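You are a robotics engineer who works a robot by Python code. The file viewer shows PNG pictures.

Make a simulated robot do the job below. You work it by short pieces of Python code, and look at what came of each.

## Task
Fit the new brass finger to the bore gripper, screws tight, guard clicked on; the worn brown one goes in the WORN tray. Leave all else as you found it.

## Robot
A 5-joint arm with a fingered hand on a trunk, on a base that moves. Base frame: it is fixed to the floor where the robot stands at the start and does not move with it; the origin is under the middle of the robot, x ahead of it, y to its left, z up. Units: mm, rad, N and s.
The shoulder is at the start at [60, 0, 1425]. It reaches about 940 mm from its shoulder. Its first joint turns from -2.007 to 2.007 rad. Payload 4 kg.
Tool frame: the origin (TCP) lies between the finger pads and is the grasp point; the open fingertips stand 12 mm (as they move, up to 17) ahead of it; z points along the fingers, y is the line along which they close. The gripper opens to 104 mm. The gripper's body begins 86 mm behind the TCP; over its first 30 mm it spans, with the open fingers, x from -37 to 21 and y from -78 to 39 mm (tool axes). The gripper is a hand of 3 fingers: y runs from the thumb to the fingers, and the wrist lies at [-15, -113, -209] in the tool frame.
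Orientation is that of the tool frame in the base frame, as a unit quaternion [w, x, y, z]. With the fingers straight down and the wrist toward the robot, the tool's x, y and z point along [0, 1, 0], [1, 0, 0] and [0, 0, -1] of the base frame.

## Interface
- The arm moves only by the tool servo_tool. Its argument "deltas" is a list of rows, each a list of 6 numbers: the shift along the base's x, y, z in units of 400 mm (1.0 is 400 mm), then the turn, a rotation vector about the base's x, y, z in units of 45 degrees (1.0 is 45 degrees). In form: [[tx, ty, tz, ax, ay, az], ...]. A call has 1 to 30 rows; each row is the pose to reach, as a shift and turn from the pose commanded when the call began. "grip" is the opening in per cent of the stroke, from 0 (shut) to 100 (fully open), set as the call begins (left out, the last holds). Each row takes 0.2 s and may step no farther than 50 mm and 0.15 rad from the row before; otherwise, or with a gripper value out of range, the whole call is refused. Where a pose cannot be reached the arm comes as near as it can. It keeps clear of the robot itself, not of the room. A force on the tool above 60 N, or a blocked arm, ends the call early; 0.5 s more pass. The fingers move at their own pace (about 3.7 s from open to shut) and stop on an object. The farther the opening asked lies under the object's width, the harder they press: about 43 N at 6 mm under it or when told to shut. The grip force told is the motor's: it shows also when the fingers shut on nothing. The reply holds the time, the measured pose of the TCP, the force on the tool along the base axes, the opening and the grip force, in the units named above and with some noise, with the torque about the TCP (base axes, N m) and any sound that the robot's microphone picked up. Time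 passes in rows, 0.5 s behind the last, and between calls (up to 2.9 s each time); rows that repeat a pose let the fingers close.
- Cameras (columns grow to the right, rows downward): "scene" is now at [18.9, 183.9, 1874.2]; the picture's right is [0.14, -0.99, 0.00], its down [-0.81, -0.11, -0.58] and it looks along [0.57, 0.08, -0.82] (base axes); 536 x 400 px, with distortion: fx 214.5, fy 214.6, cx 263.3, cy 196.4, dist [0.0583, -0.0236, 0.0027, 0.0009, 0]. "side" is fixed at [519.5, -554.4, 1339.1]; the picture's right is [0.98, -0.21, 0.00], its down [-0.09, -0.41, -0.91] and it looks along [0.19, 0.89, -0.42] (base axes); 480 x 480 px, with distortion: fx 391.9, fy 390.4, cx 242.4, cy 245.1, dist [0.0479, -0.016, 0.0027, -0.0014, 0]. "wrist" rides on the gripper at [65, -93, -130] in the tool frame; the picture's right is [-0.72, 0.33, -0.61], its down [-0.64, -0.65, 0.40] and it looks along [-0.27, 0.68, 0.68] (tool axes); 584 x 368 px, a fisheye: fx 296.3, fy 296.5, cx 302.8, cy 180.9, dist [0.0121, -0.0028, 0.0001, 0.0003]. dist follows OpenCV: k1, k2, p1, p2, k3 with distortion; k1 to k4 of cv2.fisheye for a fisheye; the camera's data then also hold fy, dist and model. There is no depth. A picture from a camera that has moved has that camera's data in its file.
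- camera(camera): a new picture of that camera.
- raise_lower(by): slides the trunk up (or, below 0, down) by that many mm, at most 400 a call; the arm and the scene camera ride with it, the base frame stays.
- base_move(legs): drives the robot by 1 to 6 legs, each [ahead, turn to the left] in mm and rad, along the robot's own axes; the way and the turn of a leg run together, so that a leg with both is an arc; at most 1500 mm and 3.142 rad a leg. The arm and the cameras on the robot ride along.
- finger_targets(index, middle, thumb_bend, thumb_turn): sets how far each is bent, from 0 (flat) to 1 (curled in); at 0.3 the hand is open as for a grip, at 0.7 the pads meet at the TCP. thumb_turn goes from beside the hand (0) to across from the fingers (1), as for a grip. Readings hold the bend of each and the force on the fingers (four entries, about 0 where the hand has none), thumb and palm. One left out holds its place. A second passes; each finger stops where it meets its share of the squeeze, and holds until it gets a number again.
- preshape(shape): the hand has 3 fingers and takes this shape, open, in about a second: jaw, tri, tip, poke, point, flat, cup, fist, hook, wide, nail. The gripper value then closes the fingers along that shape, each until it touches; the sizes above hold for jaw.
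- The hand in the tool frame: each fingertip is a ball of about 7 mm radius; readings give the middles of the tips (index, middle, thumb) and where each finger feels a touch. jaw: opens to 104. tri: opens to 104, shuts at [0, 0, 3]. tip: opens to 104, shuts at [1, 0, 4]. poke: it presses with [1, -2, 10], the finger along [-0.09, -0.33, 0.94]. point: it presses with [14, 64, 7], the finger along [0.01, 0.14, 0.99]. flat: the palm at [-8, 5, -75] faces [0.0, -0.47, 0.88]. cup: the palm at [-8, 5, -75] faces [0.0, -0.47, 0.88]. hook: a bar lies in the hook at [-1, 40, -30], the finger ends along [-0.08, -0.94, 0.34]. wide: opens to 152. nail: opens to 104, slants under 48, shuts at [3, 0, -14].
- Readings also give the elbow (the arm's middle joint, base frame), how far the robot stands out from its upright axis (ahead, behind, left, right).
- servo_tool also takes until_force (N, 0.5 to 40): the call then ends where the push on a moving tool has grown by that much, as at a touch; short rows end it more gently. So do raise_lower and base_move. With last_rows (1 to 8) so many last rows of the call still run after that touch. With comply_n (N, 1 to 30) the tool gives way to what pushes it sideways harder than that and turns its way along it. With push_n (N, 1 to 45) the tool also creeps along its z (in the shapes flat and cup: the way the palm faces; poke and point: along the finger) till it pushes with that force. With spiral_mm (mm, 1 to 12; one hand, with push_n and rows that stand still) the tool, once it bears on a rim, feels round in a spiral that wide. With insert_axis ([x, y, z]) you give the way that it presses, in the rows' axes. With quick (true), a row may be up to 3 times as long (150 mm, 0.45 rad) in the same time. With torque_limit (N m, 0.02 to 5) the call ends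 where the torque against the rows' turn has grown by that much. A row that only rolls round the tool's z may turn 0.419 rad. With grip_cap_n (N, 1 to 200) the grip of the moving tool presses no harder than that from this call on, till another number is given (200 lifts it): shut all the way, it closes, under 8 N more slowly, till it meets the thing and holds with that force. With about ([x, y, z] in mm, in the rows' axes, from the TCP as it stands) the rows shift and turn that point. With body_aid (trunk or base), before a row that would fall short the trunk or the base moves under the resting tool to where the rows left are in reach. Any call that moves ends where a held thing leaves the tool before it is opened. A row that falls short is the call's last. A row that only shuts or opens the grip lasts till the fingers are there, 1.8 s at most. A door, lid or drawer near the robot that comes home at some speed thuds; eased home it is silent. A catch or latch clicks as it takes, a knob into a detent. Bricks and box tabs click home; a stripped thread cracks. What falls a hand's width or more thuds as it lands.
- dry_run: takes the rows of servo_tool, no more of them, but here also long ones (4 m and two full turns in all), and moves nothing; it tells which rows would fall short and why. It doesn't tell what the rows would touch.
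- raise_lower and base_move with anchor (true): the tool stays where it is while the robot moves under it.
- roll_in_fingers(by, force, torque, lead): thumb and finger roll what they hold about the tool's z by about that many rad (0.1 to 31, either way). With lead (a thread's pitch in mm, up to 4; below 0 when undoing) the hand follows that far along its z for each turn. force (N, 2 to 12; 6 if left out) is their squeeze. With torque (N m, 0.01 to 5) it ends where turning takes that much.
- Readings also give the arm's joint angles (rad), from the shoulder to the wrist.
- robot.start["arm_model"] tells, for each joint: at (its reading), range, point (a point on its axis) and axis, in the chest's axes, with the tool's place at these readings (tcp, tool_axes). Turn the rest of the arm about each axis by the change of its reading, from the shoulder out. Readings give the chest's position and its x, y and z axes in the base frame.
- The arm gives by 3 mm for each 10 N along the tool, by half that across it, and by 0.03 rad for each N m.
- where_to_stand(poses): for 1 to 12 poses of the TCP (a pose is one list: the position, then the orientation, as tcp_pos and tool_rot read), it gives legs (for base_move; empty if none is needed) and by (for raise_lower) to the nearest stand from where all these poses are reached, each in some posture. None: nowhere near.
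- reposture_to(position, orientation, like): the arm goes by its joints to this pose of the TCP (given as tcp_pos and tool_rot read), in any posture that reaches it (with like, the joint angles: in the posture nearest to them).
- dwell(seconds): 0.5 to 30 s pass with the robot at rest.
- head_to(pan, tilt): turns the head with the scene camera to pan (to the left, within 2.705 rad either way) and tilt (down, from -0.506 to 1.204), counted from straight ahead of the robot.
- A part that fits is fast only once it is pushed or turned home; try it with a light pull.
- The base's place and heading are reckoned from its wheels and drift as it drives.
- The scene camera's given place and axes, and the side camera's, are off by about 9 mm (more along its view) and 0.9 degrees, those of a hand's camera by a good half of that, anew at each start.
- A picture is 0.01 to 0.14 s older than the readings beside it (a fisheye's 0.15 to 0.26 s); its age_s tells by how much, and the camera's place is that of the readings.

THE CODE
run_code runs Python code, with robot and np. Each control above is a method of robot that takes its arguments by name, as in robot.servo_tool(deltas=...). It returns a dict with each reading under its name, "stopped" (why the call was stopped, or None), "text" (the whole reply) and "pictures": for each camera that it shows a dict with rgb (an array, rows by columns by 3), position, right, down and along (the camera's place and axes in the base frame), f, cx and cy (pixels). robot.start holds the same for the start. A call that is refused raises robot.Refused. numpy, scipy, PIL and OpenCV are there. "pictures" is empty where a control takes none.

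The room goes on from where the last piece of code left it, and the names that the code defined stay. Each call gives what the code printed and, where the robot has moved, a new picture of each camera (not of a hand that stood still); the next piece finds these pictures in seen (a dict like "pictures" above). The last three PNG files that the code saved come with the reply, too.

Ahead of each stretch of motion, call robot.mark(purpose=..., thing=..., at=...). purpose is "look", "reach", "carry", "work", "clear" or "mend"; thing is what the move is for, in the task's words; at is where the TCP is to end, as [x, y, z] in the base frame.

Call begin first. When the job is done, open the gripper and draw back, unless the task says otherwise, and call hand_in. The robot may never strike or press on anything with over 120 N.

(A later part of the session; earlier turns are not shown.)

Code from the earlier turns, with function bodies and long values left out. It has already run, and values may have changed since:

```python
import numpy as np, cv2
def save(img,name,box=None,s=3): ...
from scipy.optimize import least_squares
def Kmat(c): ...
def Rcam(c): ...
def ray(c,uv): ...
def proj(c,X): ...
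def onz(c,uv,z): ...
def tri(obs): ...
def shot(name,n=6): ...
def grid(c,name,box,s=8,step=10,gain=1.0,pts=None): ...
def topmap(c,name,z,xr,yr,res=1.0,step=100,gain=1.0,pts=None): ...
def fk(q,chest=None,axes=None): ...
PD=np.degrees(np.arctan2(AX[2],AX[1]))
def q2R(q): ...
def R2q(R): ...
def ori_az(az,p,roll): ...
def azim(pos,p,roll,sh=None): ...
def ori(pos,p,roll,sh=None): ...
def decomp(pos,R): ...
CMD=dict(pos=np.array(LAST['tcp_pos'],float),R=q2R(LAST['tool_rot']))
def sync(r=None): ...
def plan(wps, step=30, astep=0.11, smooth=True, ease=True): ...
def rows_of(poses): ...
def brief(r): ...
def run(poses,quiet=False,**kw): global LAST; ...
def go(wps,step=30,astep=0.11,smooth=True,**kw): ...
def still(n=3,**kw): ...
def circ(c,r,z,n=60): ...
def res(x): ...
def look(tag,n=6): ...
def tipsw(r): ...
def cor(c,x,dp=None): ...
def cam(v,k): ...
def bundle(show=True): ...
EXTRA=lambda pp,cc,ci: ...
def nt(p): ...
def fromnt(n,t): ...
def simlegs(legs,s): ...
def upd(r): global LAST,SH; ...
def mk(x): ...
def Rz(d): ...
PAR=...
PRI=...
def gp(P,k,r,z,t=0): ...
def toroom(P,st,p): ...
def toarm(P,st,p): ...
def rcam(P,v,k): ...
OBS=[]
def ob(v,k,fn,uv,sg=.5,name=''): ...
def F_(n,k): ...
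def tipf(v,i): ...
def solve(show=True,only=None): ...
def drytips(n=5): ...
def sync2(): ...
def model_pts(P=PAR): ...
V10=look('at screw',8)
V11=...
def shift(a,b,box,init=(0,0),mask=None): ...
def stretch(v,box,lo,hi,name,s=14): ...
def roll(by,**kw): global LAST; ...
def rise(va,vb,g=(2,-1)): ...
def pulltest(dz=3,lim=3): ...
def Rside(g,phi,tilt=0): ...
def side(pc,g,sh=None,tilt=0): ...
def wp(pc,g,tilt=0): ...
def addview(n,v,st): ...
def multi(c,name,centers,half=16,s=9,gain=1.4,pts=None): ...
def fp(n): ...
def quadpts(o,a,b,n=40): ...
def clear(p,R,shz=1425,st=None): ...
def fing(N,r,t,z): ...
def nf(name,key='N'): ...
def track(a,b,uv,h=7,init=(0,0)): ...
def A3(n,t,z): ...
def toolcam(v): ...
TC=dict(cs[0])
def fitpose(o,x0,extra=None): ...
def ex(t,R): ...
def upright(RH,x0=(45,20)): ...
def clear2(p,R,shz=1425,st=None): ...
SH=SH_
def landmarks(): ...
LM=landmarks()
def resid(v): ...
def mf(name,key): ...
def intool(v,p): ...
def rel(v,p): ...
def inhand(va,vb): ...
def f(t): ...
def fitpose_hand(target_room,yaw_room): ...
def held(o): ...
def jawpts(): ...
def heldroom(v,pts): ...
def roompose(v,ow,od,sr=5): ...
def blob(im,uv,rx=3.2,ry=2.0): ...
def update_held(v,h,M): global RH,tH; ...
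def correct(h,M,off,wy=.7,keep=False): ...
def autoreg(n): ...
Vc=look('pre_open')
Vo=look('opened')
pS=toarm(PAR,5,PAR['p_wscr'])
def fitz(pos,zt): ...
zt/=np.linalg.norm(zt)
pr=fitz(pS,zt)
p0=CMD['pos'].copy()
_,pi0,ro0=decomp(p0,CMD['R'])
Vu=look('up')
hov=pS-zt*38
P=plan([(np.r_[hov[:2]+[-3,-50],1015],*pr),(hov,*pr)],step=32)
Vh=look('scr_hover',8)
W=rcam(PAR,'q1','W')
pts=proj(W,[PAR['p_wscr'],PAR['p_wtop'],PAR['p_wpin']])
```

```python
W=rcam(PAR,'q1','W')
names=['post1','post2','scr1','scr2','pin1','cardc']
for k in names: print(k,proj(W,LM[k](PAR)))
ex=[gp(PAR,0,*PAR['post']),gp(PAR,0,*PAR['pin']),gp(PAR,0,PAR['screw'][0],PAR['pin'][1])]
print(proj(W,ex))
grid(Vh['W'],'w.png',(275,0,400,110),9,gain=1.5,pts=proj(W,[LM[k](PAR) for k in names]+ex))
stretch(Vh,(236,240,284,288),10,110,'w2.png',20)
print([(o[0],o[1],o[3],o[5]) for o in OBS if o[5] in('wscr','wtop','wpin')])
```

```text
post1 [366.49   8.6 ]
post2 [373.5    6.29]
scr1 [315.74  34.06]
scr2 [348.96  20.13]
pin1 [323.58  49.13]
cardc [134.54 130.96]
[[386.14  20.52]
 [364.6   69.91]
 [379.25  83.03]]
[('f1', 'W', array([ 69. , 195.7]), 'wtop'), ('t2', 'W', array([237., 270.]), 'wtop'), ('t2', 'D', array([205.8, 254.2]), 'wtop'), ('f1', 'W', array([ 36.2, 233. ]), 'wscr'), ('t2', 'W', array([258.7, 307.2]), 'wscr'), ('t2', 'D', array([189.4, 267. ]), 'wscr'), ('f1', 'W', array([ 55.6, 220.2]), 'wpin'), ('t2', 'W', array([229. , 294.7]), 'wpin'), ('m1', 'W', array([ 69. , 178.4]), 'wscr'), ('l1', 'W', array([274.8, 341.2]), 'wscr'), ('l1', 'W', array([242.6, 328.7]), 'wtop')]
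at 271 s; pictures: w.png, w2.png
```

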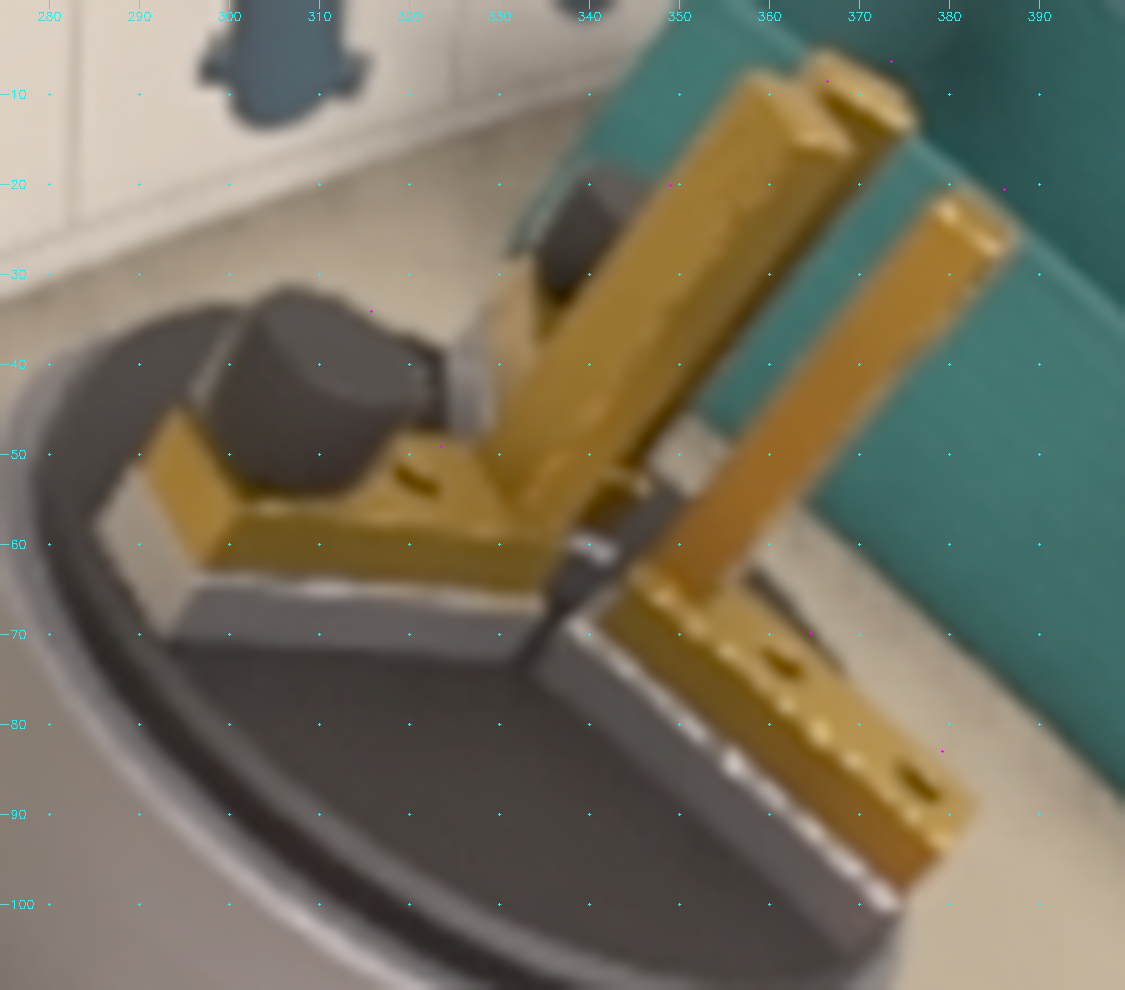

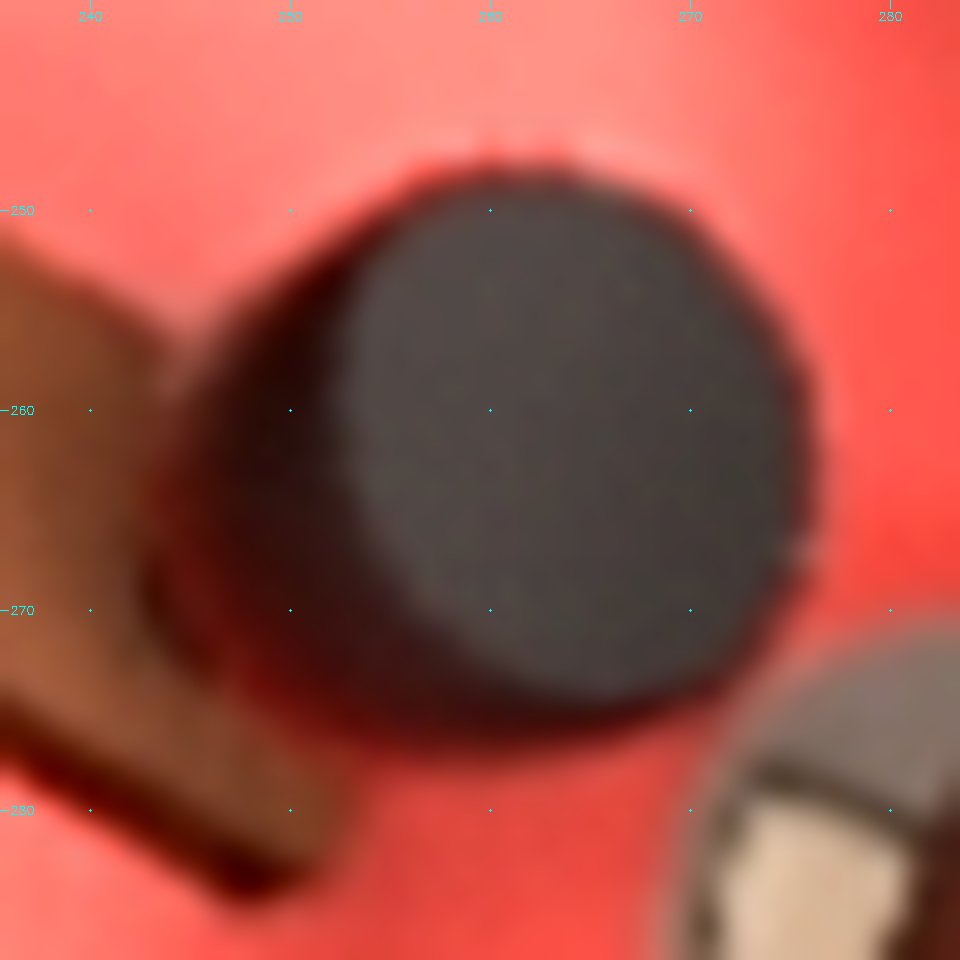

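```python
LM['post0']=lambda P: gp(P,0,*P['post']); LM['pin0']=lambda P: gp(P,0,*P['pin'])
PAR['p_hole']=gp(PAR,0,PAR['screw'][0],PAR['pin'][1]); PRI['p_hole']=(PAR['p_hole'].copy(),[1.5,1.5,.3]); LM['hole']=lambda P:P['p_hole']; LM['wpin']=lambda P:P['p_wpin']
for k,uv in dict(post1=(363.2,11.9),post2=(370.2,9.4),scr1=(312.3,37.8),pin1=(320.8,52.8),post0=(382.8,23.8),pin0=(361.5,73.2),hole=(376.6,86.3),wscr=(264.1,261.3),wtop=(223.2,215.6),wpin=(223.0,254.9)).items(): ob('q1','W',LM[k],uv,.5,k)
PRI['dvq1']=(0,3)
addview('u1',Vu,5); PRI['dvu1']=(0,3)
for k,uv in dict(post1=(248.8,261.2),post2=(262.7,233.3),scr1=(194.2,306.8),scr2=(243.8,220.0),pin1=(215.6,299.5),pin0=(277.3,298.2),hole=(300.1,308.2)).items(): ob('u1','W',LM[k],uv,.5,k)
ob('u1','D',LM['hole'],(168.47,298.61),.3,'hole')
solve(show=False,only=['dvq1','dvu1','p_hole','p_wscr','p_wtop','p_wpin']); resid('q1'); resid('u1')
for k in ['dvq1','dvu1','p_hole','p_wscr','p_wtop','p_wpin']: print(k,PAR[k])
print(gp(PAR,0,*PAR['screw']))
print('in tool',intool('q1',PAR['p_wscr']),intool('q1',PAR['p_wpin']),intool('q1',PAR['p_wtop']))
from scipy.spatial import ConvexHull
def cyl(x,Rr=10,H=16.5,n=90):
    c=x[:3]; a=np.array([x[3],x[4],1.]); a/=np.linalg.norm(a); e1=np.cross(a,[0,1,0]); e1/=np.linalg.norm(e1); e2=np.cross(a,e1)
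    t=np.linspace(0,2*np.pi,n,endpoint=False); ring=Rr*(np.outer(np.cos(t),e1)+np.outer(np.sin(t),e2))
    return c+ring,c+a*H+ring,a
def dpoly(q,uvs):
    q2=np.roll(q,-1,0); d=q2-q; out=[]
    for uv in uvs:
        w=np.array(uv)-q; t=np.clip((w*d).sum(1)/(d*d).sum(1),0,1); e=np.linalg.norm(w-t[:,None]*d,axis=1); j=e.argmin()
        out.append(e[j]*np.sign(d[j,0]*w[j,1]-d[j,1]*w[j,0]))
    return np.array(out)
def fitcyl(top,sil,x0,sg,Rr=10,H=16.5):
    def f(x):
        T,B,a=cyl(x,x[5],x[6]); qt=proj(TC,T); qa=np.vstack([qt,proj(TC,B)]); qh=qa[ConvexHull(qa).vertices]
        return np.r_[dpoly(qt,top)/.4,dpoly(qh,sil)/.4,(x[:5]-x0)/sg,(x[5]-Rr)/.3,(x[6]-H)/.5]
    s=least_squares(f,np.r_[x0,Rr,H]); return s.x,s.fun
top=[(262,248),(267,249.2),(271,252),(274.5,256.5),(276.2,262),(275.5,268),(272,273),(266,274.8),(260,273),(255.5,268.5),(252.8,263),(252.2,257),(254,252),(257,249.2)]
sil=[(253,251.2),(249,253.7),(245.5,257.5),(243.2,263),(244.5,270),(248,274.5),(253,277),(259,277.9),(265,276.9),(270,274.8)]
x,fr=fitcyl(top,sil,np.r_[intool('q1',PAR['p_wscr']),0,0],np.array([2,2,2,.3,.3])); print(x,np.degrees(x[3:5]),np.round(fr,1))
d=(PAR['p_wpin']-PAR['p_wtop'])[:2]; W=rcam(PAR,'q1','W')
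e=onz(W,[(203,253.5),(247,282)],PAR['p_wpin'][2]); d2=(e[1]-e[0]); d2/=np.linalg.norm(d2); print(d/np.linalg.norm(d),d2)
h=PAR['p_wpin']+d2*20.7; print(h,PAR['p_wscr']-h, intool('q1',h)-intool('q1',PAR['p_wscr']))
```

```text
post1 W [-0.12  0.06]; post2 W [ 0.14 -0.01]; scr1 W [-0.11 -0.01]; pin1 W [-0.51 -0.21]; post0 W [ 0.07 -0.02]; pin0 W [ 0.   -0.08]; hole W [-0.15 -0.18]; wscr W [ 0.3  -0.09]; wtop W [0.   0.27]; wpin W [0.18 0.  ]; 
post1 W [-0.37 -0.2 ]; post2 W [-0.2   0.48]; scr1 W [ 0.07 -0.29]; scr2 W [ 0.77 -0.34]; pin1 W [0.09 0.04]; pin0 W [-0.03  0.2 ]; hole W [0.09 0.14]; hole D [-0.02  0.  ]; 
dvq1 [-1.12 -2.47  4.03]
dvu1 [ 0.35 -2.46 -0.4 ]
p_hole [518.3   80.26 942.28]
p_wscr [571.3  279.83 898.06]
p_wtop [611.39 275.89 931.35]
p_wpin [596.33 278.55 874.39]
[518.7   80.88 958.84]
in tool [ 0.11 -0.35 39.98] [20.51 -2.49 67.69] [45.17 -6.64 14.27]
[-0.78  0.65 41.83 -0.06  0.02  9.58 15.29] [-3.19  1.38] [-0.1  1.   1.6  1.4  0.9  0.4 -0.4 -0.   0.6  1.5  0.9 -0.4 -1.2 -1.2 -1.4 -0.7  0.9  0.1  0.4  1.1  2.  -0.1 -2.7 -2.  -0.4  0.5  0.9 -0.2  0.1 -1.4 -2.4]
[-0.98  0.17] [-0.98  0.21  0.  ]
[576.1  282.95 874.39] [-4.8  -3.12 23.67] [-0.   -2.44 24.24]
at 271 s; pictures: none, as the robot has not moved
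```

```python
tgt=CMD['pos']+CMD['R']@np.array([-.3,0,41.5])
r=go([(tgt,*pr)],step=10,until_force=4)
Vg=look('scr_at',8); addview('q2',Vg,5); PAR['dvq2']=PAR['dvq1'].copy(); PRI['dvq2']=(PAR['dvq1'].copy(),2)
W=rcam(PAR,'q2','W')
ks=['wscr','wtop','wpin','pin1','pin0','hole','scr1']
for k in ks: print(k,proj(W,LM[k](PAR)))
grid(Vg['W'],'w.png',(220,170,350,310),8,gain=1.7,pts=proj(W,[LM[k](PAR) for k in ks]))
grid(Vg['W'],'w2.png',(300,0,420,80),9,gain=1.5,pts=proj(W,[LM[k](PAR) for k in ks]))
grid(Vg['D'],'d.png',(165,245,215,295),16,gain=1.6)
```

```text
t 272.8 stop None tcp [583.8, 258.6, 895.1] az,p,roll [-87.5  55.8  17.2] F [-0.1, -0.5, -0.2] T [-0.03, -0.01, 0.01] w 32.6 gf 0.0
   bend [0.57, 0.93, 0.57, 1.0] ff [0.0, 0.0, 0.1, 0.0, 0.1, 0.1] tips [[-0.1, 23.9, 4.3], [-8.6, -4.8, -48.6], [-0.5, -24.9, 2.7]]
    {"joints allow a turn about the tool's z of": [0.0, 0.0], 'stops so far': 1}
wscr [301.42 249.35]
wtop [260.71 190.08]
wpin [250.19 242.99]
pin1 [352.3   28.56]
pin0 [393.93  53.  ]
hole [409.47  67.13]
scr1 [346.09  10.65]
at 273 s; pictures: scene, wrist, side, w.png, w2.png, d.png
```

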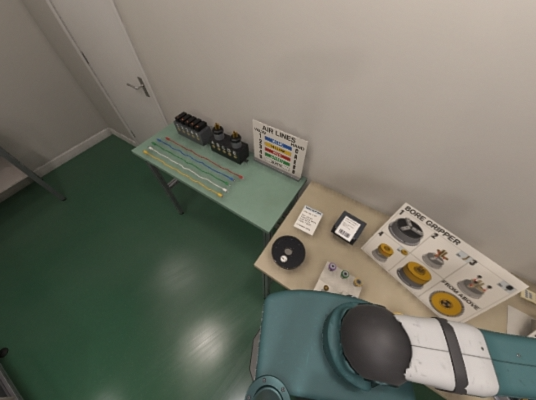

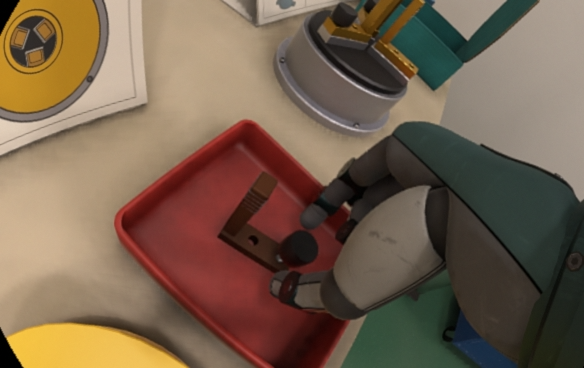

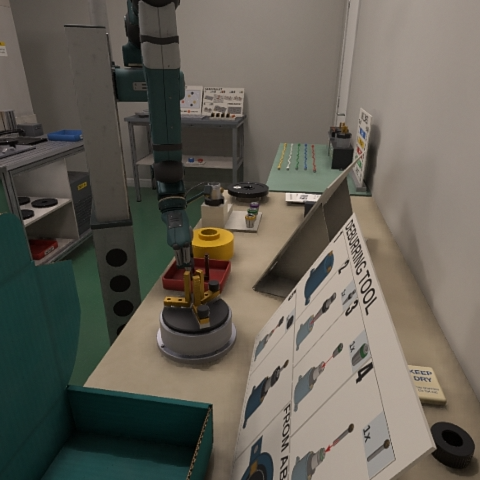

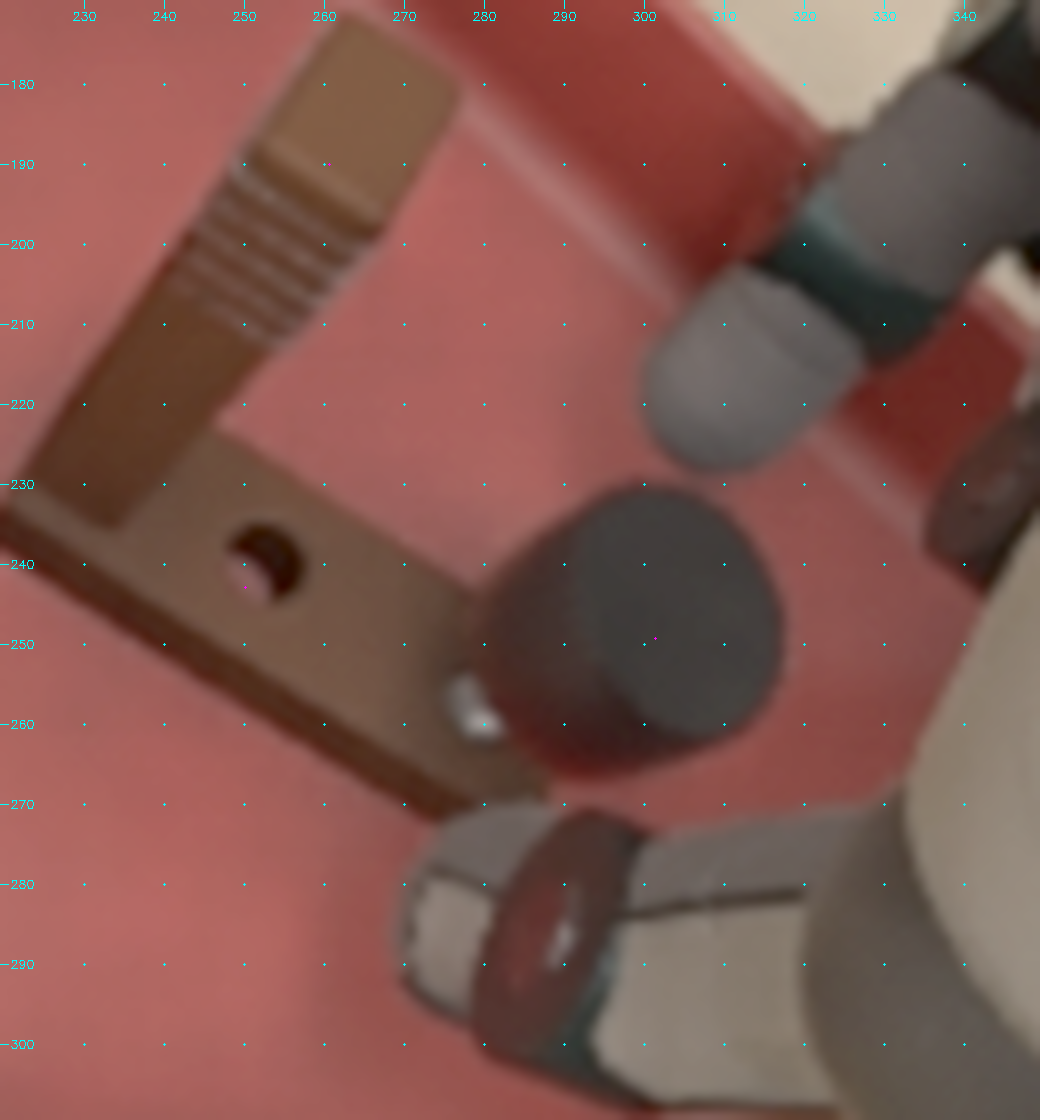

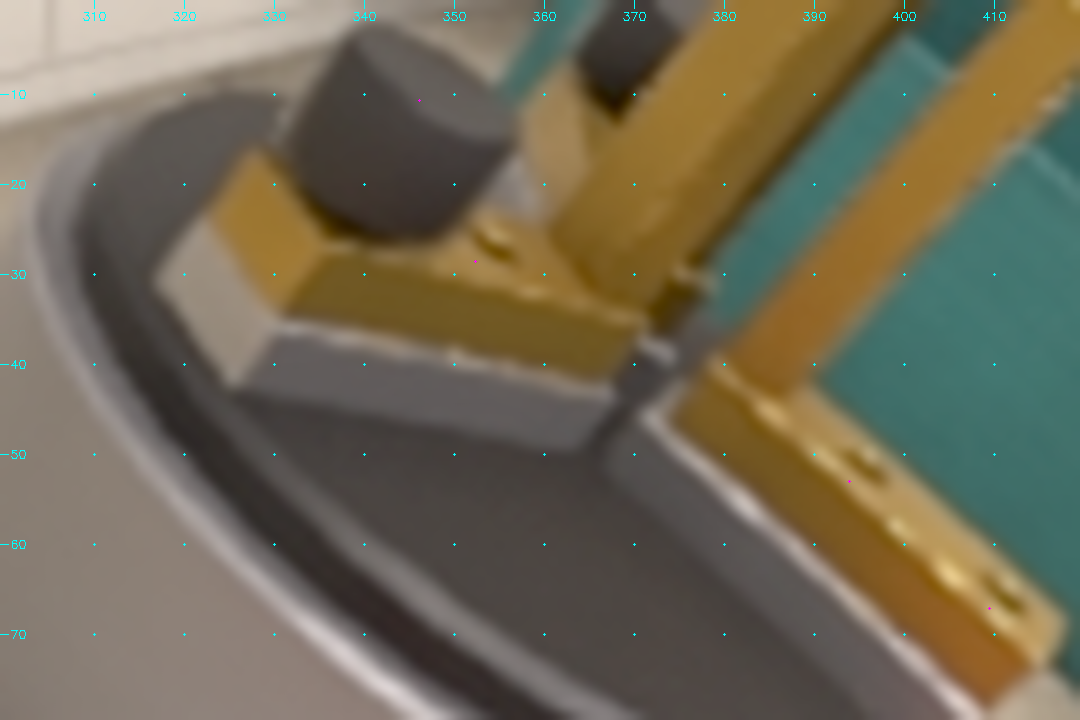

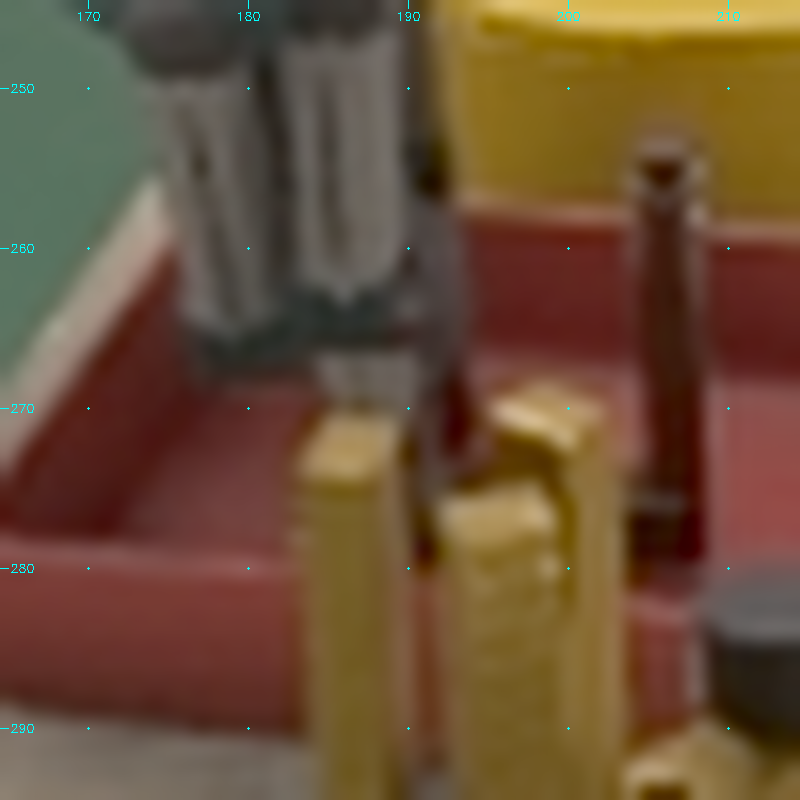

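```python
for k,uv in dict(scr1=(348.0,8.3),pin1=(354.3,26.3),pin0=(395.6,50.9),hole=(411.3,65.2),wscr=(304.1,246.0),wtop=(264.1,185.2),wpin=(252.6,240.1)).items(): ob('q2','W',LM[k],uv,.5,k)
solve(show=False,only=['dvq1','dvq2','p_hole','p_wscr','p_wtop','p_wpin']); resid('q2'); print(PAR['dvq1'],PAR['dvq2'])
print(intool('q2',PAR['p_wscr']), PAR['p_wscr'],PAR['p_wpin'])
stretch(Vg,(272,224,322,274),10,110,'w2.png',20)
print(proj(TC,[.93,.22,-3.83]))
grid(V10['W'],'w.png',(220,170,350,310),8,gain=1.7)
print(V10['r']['fingertips'],V11['r']['fingertips'],V11['r']['touch'])
```

```text
scr1 W [ 0.04 -0.03]; pin1 W [-0.19  0.03]; pin0 W [-0.    0.01]; hole W [-0.13 -0.12]; wscr W [0.11 0.05]; wtop W [0.03 0.1 ]; wpin W [-0.02 -0.06]; 
[-1.11 -2.5   4.02] [-0.75 -0.96  1.65]
[-0.79  0.49 -2.74] [571.35 279.79 897.98] [596.3  278.56 874.38]
[303.07 244.27]
[[0.5, 23.1, 3.6], [-8.9, -4.4, -46.4], [-0.1, -24.2, 4.0]] [[-0.2, 14.9, 4.3], [-7.8, -2.8, -56.4], [0.1, -15.0, 1.8]] [[-0.2, 10.1, 3.8], None, [1.1, -10.1, 2.6]]
at 273 s; pictures: w2.png, w.png
```

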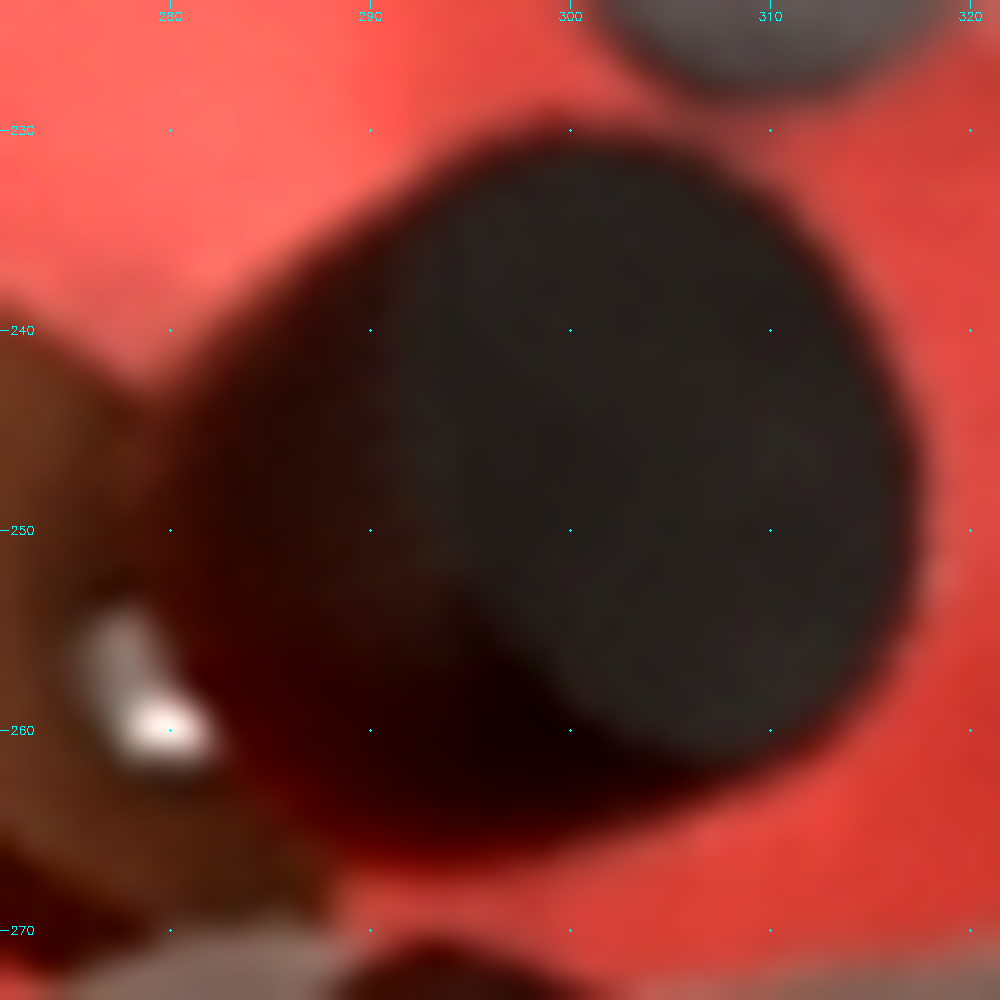

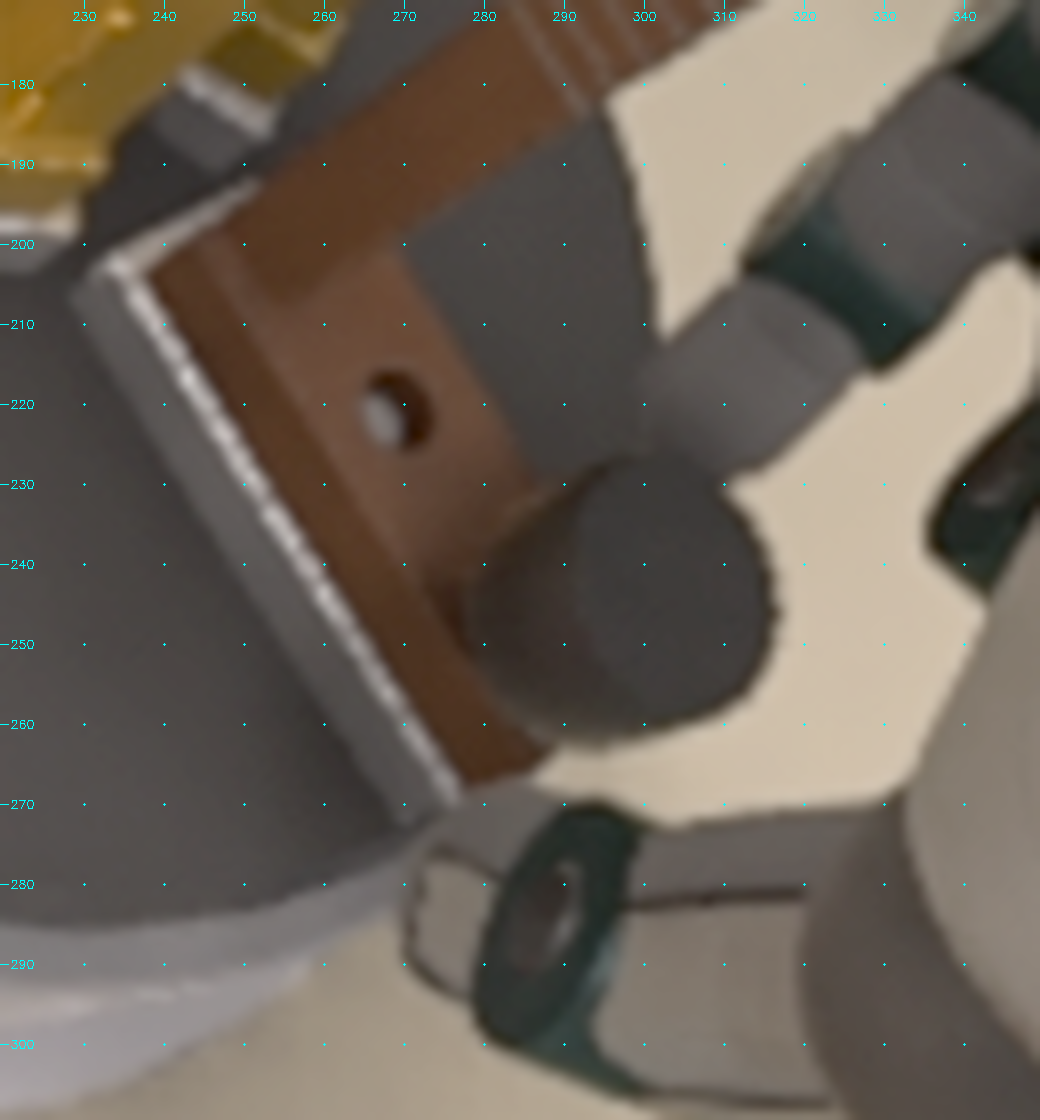

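```python
p=CMD['pos']+CMD['R']@np.array([-.6,0,0.8]); R=ori(p,*pr)
r=run([(p,R)]*7,grip=8,grip_cap_n=8)
print(r['touch'])
Vk=look('scr_grip',8)
grid(Vk['W'],'w.png',(220,170,350,310),8,gain=1.7)
```

```text
t 274.5 stop None tcp [583.7, 258.1, 894.1] az,p,roll [-87.4  55.6  17.3] F [0.0, 0.4, -1.1] T [-0.03, -0.02, 0.05] w 17.2 gf 8.4
   bend [0.64, 0.99, 0.64, 1.0] ff [6.9, 0.0, 0.0, 0.0, 6.8, 0.0] tips [[-0.3, 14.9, 4.1], [-8.0, -3.1, -56.2], [0.0, -15.6, 3.1]]
    {'mean force': [-0.15, 0.06, 0.08], 'touch': [[-0.7, 9.6, 4.2], None, [-0.4, -10.2, 3.5]], "joints allow a turn about the tool's z of": [0.0, 0.0], 'stops so far': 1}
[[-0.7, 9.6, 4.2], None, [-0.4, -10.2, 3.5]]
at 275 s; pictures: scene, wrist, side, w.png
```

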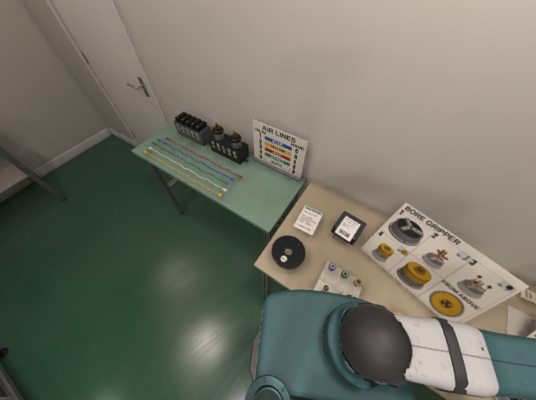

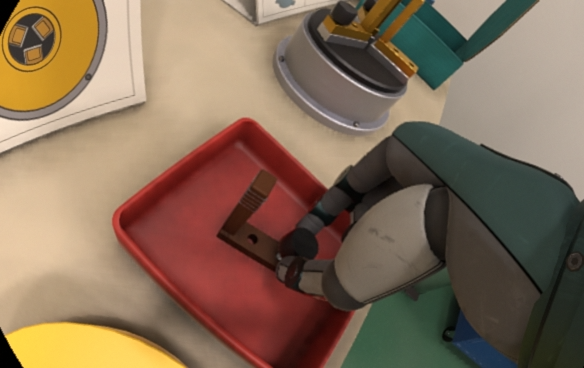

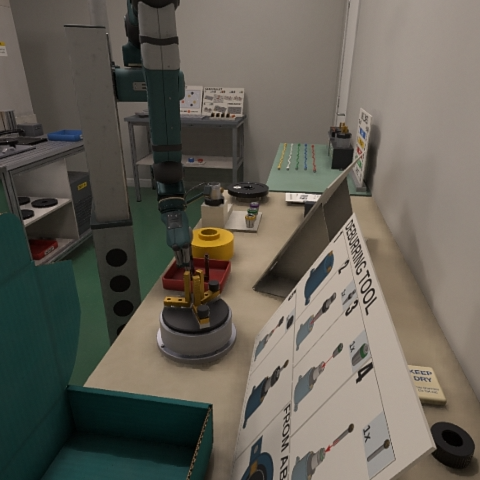

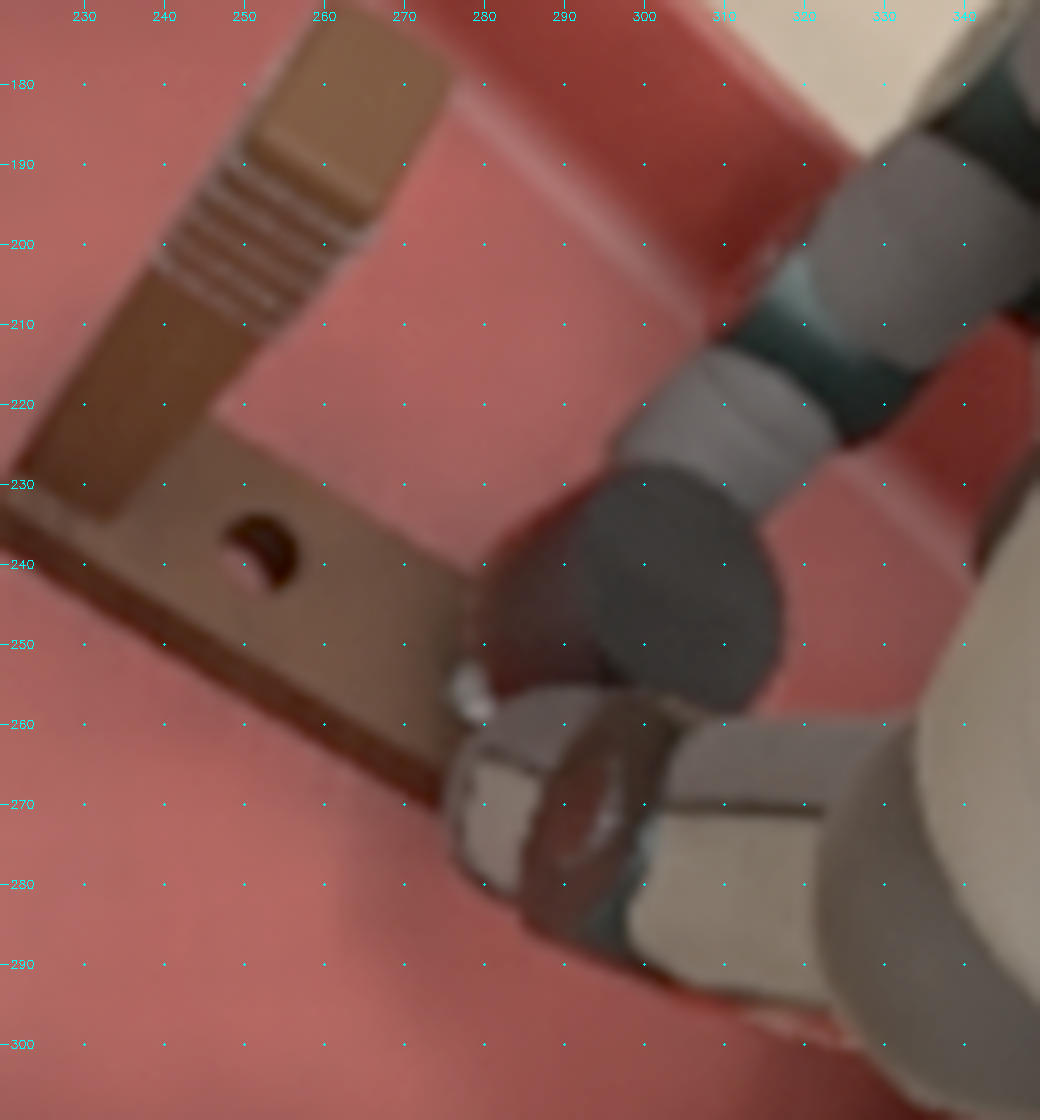

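```python
pH=toarm(PAR,5,PAR['p_hole']); print(pH)
robot.mark(purpose='carry',thing='thumb screw',at=[float(pH[0]),float(pH[1]),961.])
d=-(zt+np.array([0,0,-1.])); d/=np.linalg.norm(d); p0=CMD['pos'].copy()
r=run([(p0+d*s,ori(p0+d*s,*pr)) for s in (2,5,9,14,20,26)])
Vl=look('scr_lift',8)
grid(Vl['W'],'w.png',(200,170,350,310),7,gain=1.7)
grid(Vl['D'],'d.png',(165,240,215,290),16,gain=1.6)
```

```text
[526.52  59.85 942.27]
t 276.0 stop None tcp [579.6, 259.5, 917.3] az,p,roll [-88.   55.5  17. ] F [0.0, 0.5, -0.2] T [0.02, 0.0, 0.04] w 17.2 gf 8.1
   bend [0.64, 1.0, 0.64, 1.0] ff [6.8, 0.0, 0.1, 0.0, 6.8, 0.1] tips [[-0.3, 14.9, 4.1], [-7.6, -2.7, -57.6], [0.0, -15.6, 3.1]]
    {'touch': [[-0.5, 10.1, 4.5], None, [-0.2, -10.2, 2.3]], "joints allow a turn about the tool's z of": [0.0, 0.0], 'stops so far': 1}
at 276 s; pictures: scene, wrist, side, w.png, d.png
```

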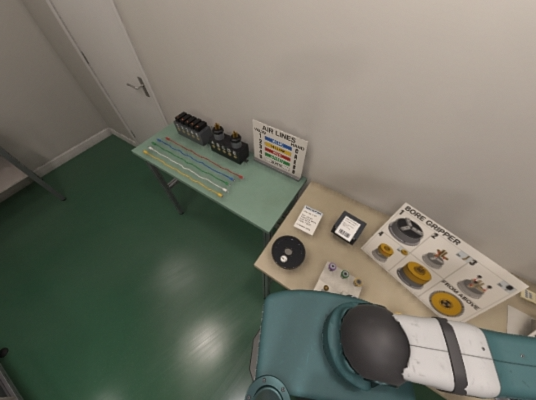

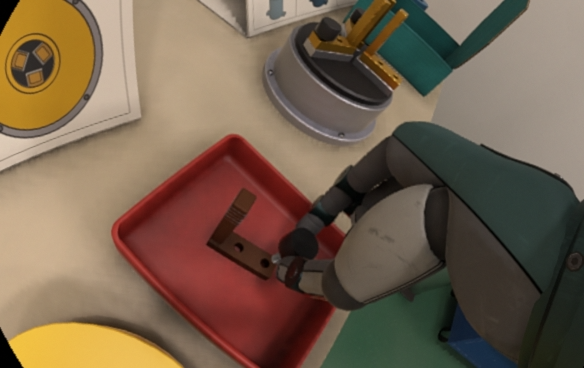

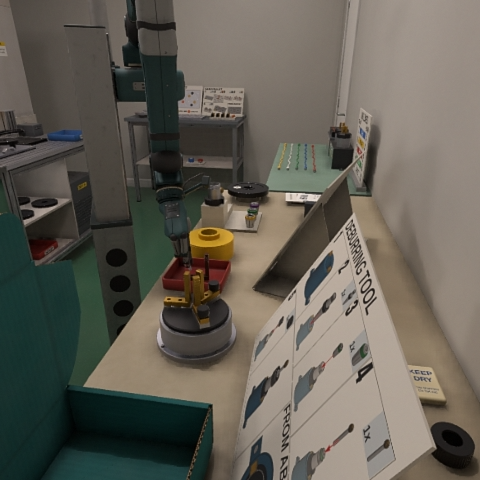

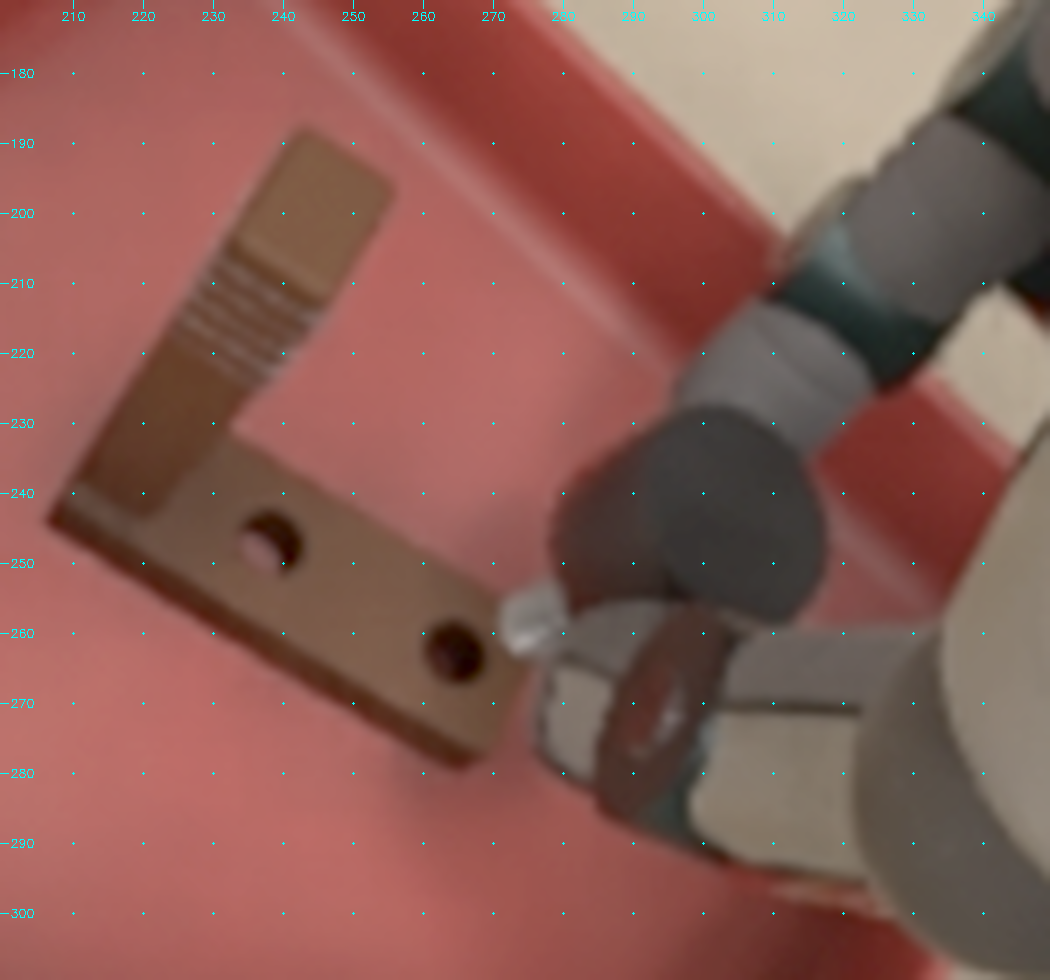

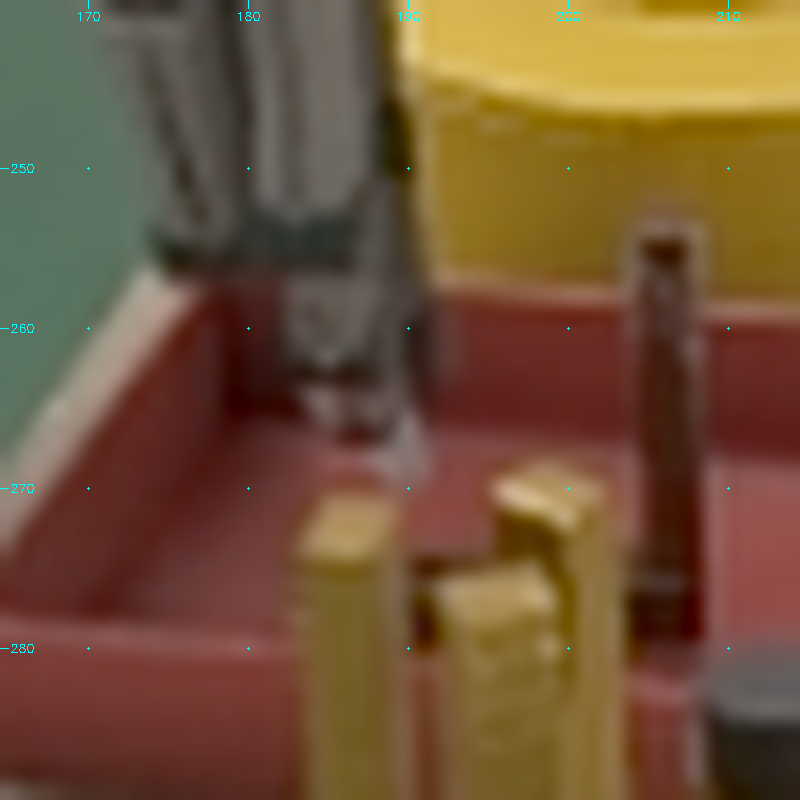

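```python
def ontool(uv,z):
    d=ray(TC,uv); return TC['position']+d*(z-TC['position'][2])/d[2]
print(ontool((304.2,244.0),-3.6),[ontool((275.2,258.8),z) for z in (22,24,26,28)])
hv=np.r_[pH[:2]+[-.5,1.5],981]
P=plan([(np.array([555,225,975.]),PD+1,7),(np.r_[hv[:2]+[-3,35],996],PD,0),(hv,PD,0)],step=28)
for p,R in P: print(np.round(p),clear2(p,R))
print(robot.dry_run(deltas=rows_of(P))['text'][:200])
```

```text
[ 0.2   1.03 -3.6 ] [array([ 1.48, -3.81, 22.  ]), array([ 0.6 , -2.69, 24.  ]), array([-0.28, -1.56, 26.  ]), array([-1.15, -0.44, 28.  ])]
[576. 252. 930.] ({'bore': (157, 'pip'), 'deb': (233, 'pip'), 'wall': (484, 'cam'), 'grip': (43, 'pip')}, 446)
[566. 239. 951.] ({'bore': (172, 'pip'), 'deb': (235, 'pip'), 'wall': (488, 'cam'), 'grip': (65, 'pip')}, 442)
[557. 221. 968.] ({'bore': (184, 'pip'), 'deb': (233, 'pip'), 'wall': (489, 'cam'), 'grip': (86, 'pip')}, 446)
[549. 199. 977.] ({'bore': (194, 'pip'), 'deb': (226, 'pip'), 'wall': (488, 'cam'), 'grip': (78, 'pip')}, 459)
[542. 174. 983.] ({'bore': (203, 'pip'), 'deb': (218, 'pip'), 'wall': (485, 'cam'), 'grip': (66, 'pip')}, 477)
[536. 149. 987.] ({'bore': (209, 'cam'), 'deb': (211, 'pip'), 'wall': (481, 'cam'), 'grip': (46, 'pip')}, 497)
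[530. 124. 991.] ({'bore': (204, 'cam'), 'deb': (206, 'pip'), 'wall': (477, 'cam'), 'grip': (30, 'pip')}, 518)
[526.  98. 992.] ({'bore': (200, 'cam'), 'deb': (201, 'pip'), 'wall': (472, 'cam'), 'grip': (20, 'pip')}, 540)
[525.  73. 986.] ({'bore': (192, 'cam'), 'deb': (191, 'pip'), 'wall': (464, 'cam'), 'grip': (13, 'pip')}, 565)
[526.  61. 981.] ({'bore': (187, 'cam'), 'deb': (183, 'pip'), 'wall': (459, 'cam'), 'grip': (12, 'pip')}, 578)
every row is in reach
fingertips at the last pose, as now bent (base frame): [[525.0, 47.0, 977.0], [518.0, 65.0, 1039.0], [527.0, 78.0, 978.0]]
at 276 s; pictures: scene, wrist, side
```

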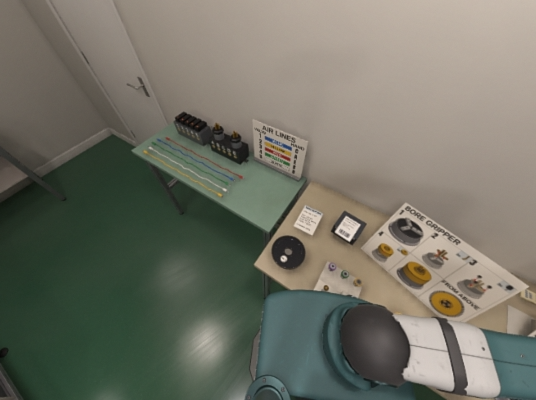

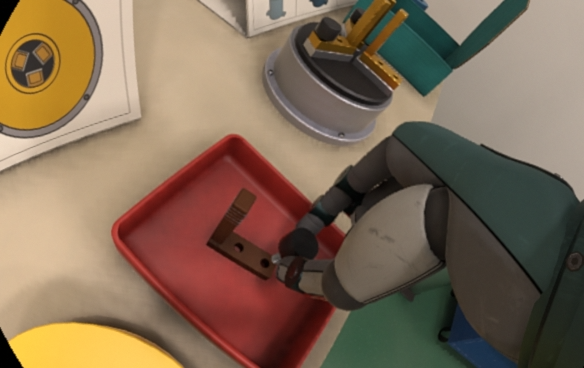

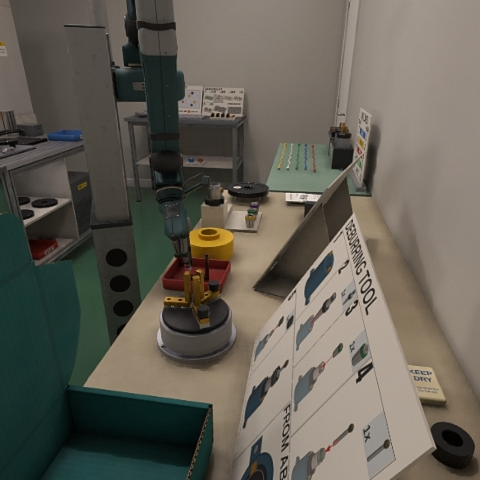

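```python
hv=np.r_[pH[:2]+[-.3,1.2],982]
P=plan([(np.array([555,225,975.]),PD+1,7),(np.r_[hv[:2]+[-3,30],998],PD,0),(hv,PD,0)],step=28)
r=run(P)
Vi=look('ins_hover',8); addview('i1',Vi,5); PRI['dvi1']=(0,3)
W=rcam(PAR,'i1','W')
ks=['post0','post1','post2','pin1','pin0','hole','scr1','scr2']
for k in ks: print(k,proj(W,LM[k](PAR)))
grid(Vi['W'],'w.png',(170,140,340,290),7,gain=1.5,pts=proj(W,[LM[k](PAR) for k in ks]))
grid(Vi['D'],'d.png',(148,262,198,312),16,gain=1.6)
```

```text
t 278.5 stop None tcp [524.6, 61.4, 980.8] az,p,roll [-92.6  52.9  -0.1] F [0.2, 0.3, -0.8] T [-0.02, 0.03, -0.01] w 17.2 gf 8.3
   bend [0.64, 1.0, 0.64, 1.0] ff [6.9, 0.1, 0.0, 0.0, 6.8, 0.0] tips [[-0.3, 14.9, 4.1], [-7.6, -2.7, -57.6], [0.0, -15.6, 3.1]]
    {'touch': [[0.0, 9.9, 3.6], None, [-0.1, -9.3, 2.7]], "joints allow a turn about the tool's z of": [0.0, 0.0], 'stops so far': 1}
post0 [278.39 178.76]
post1 [242.08 155.8 ]
post2 [270.24 141.22]
pin1 [180.18 196.12]
pin0 [245.15 231.94]
hole [263.9  255.82]
scr1 [154.32 184.28]
scr2 [252.96 135.47]
at 278 s; pictures: scene, wrist, side, w.png, d.png
```

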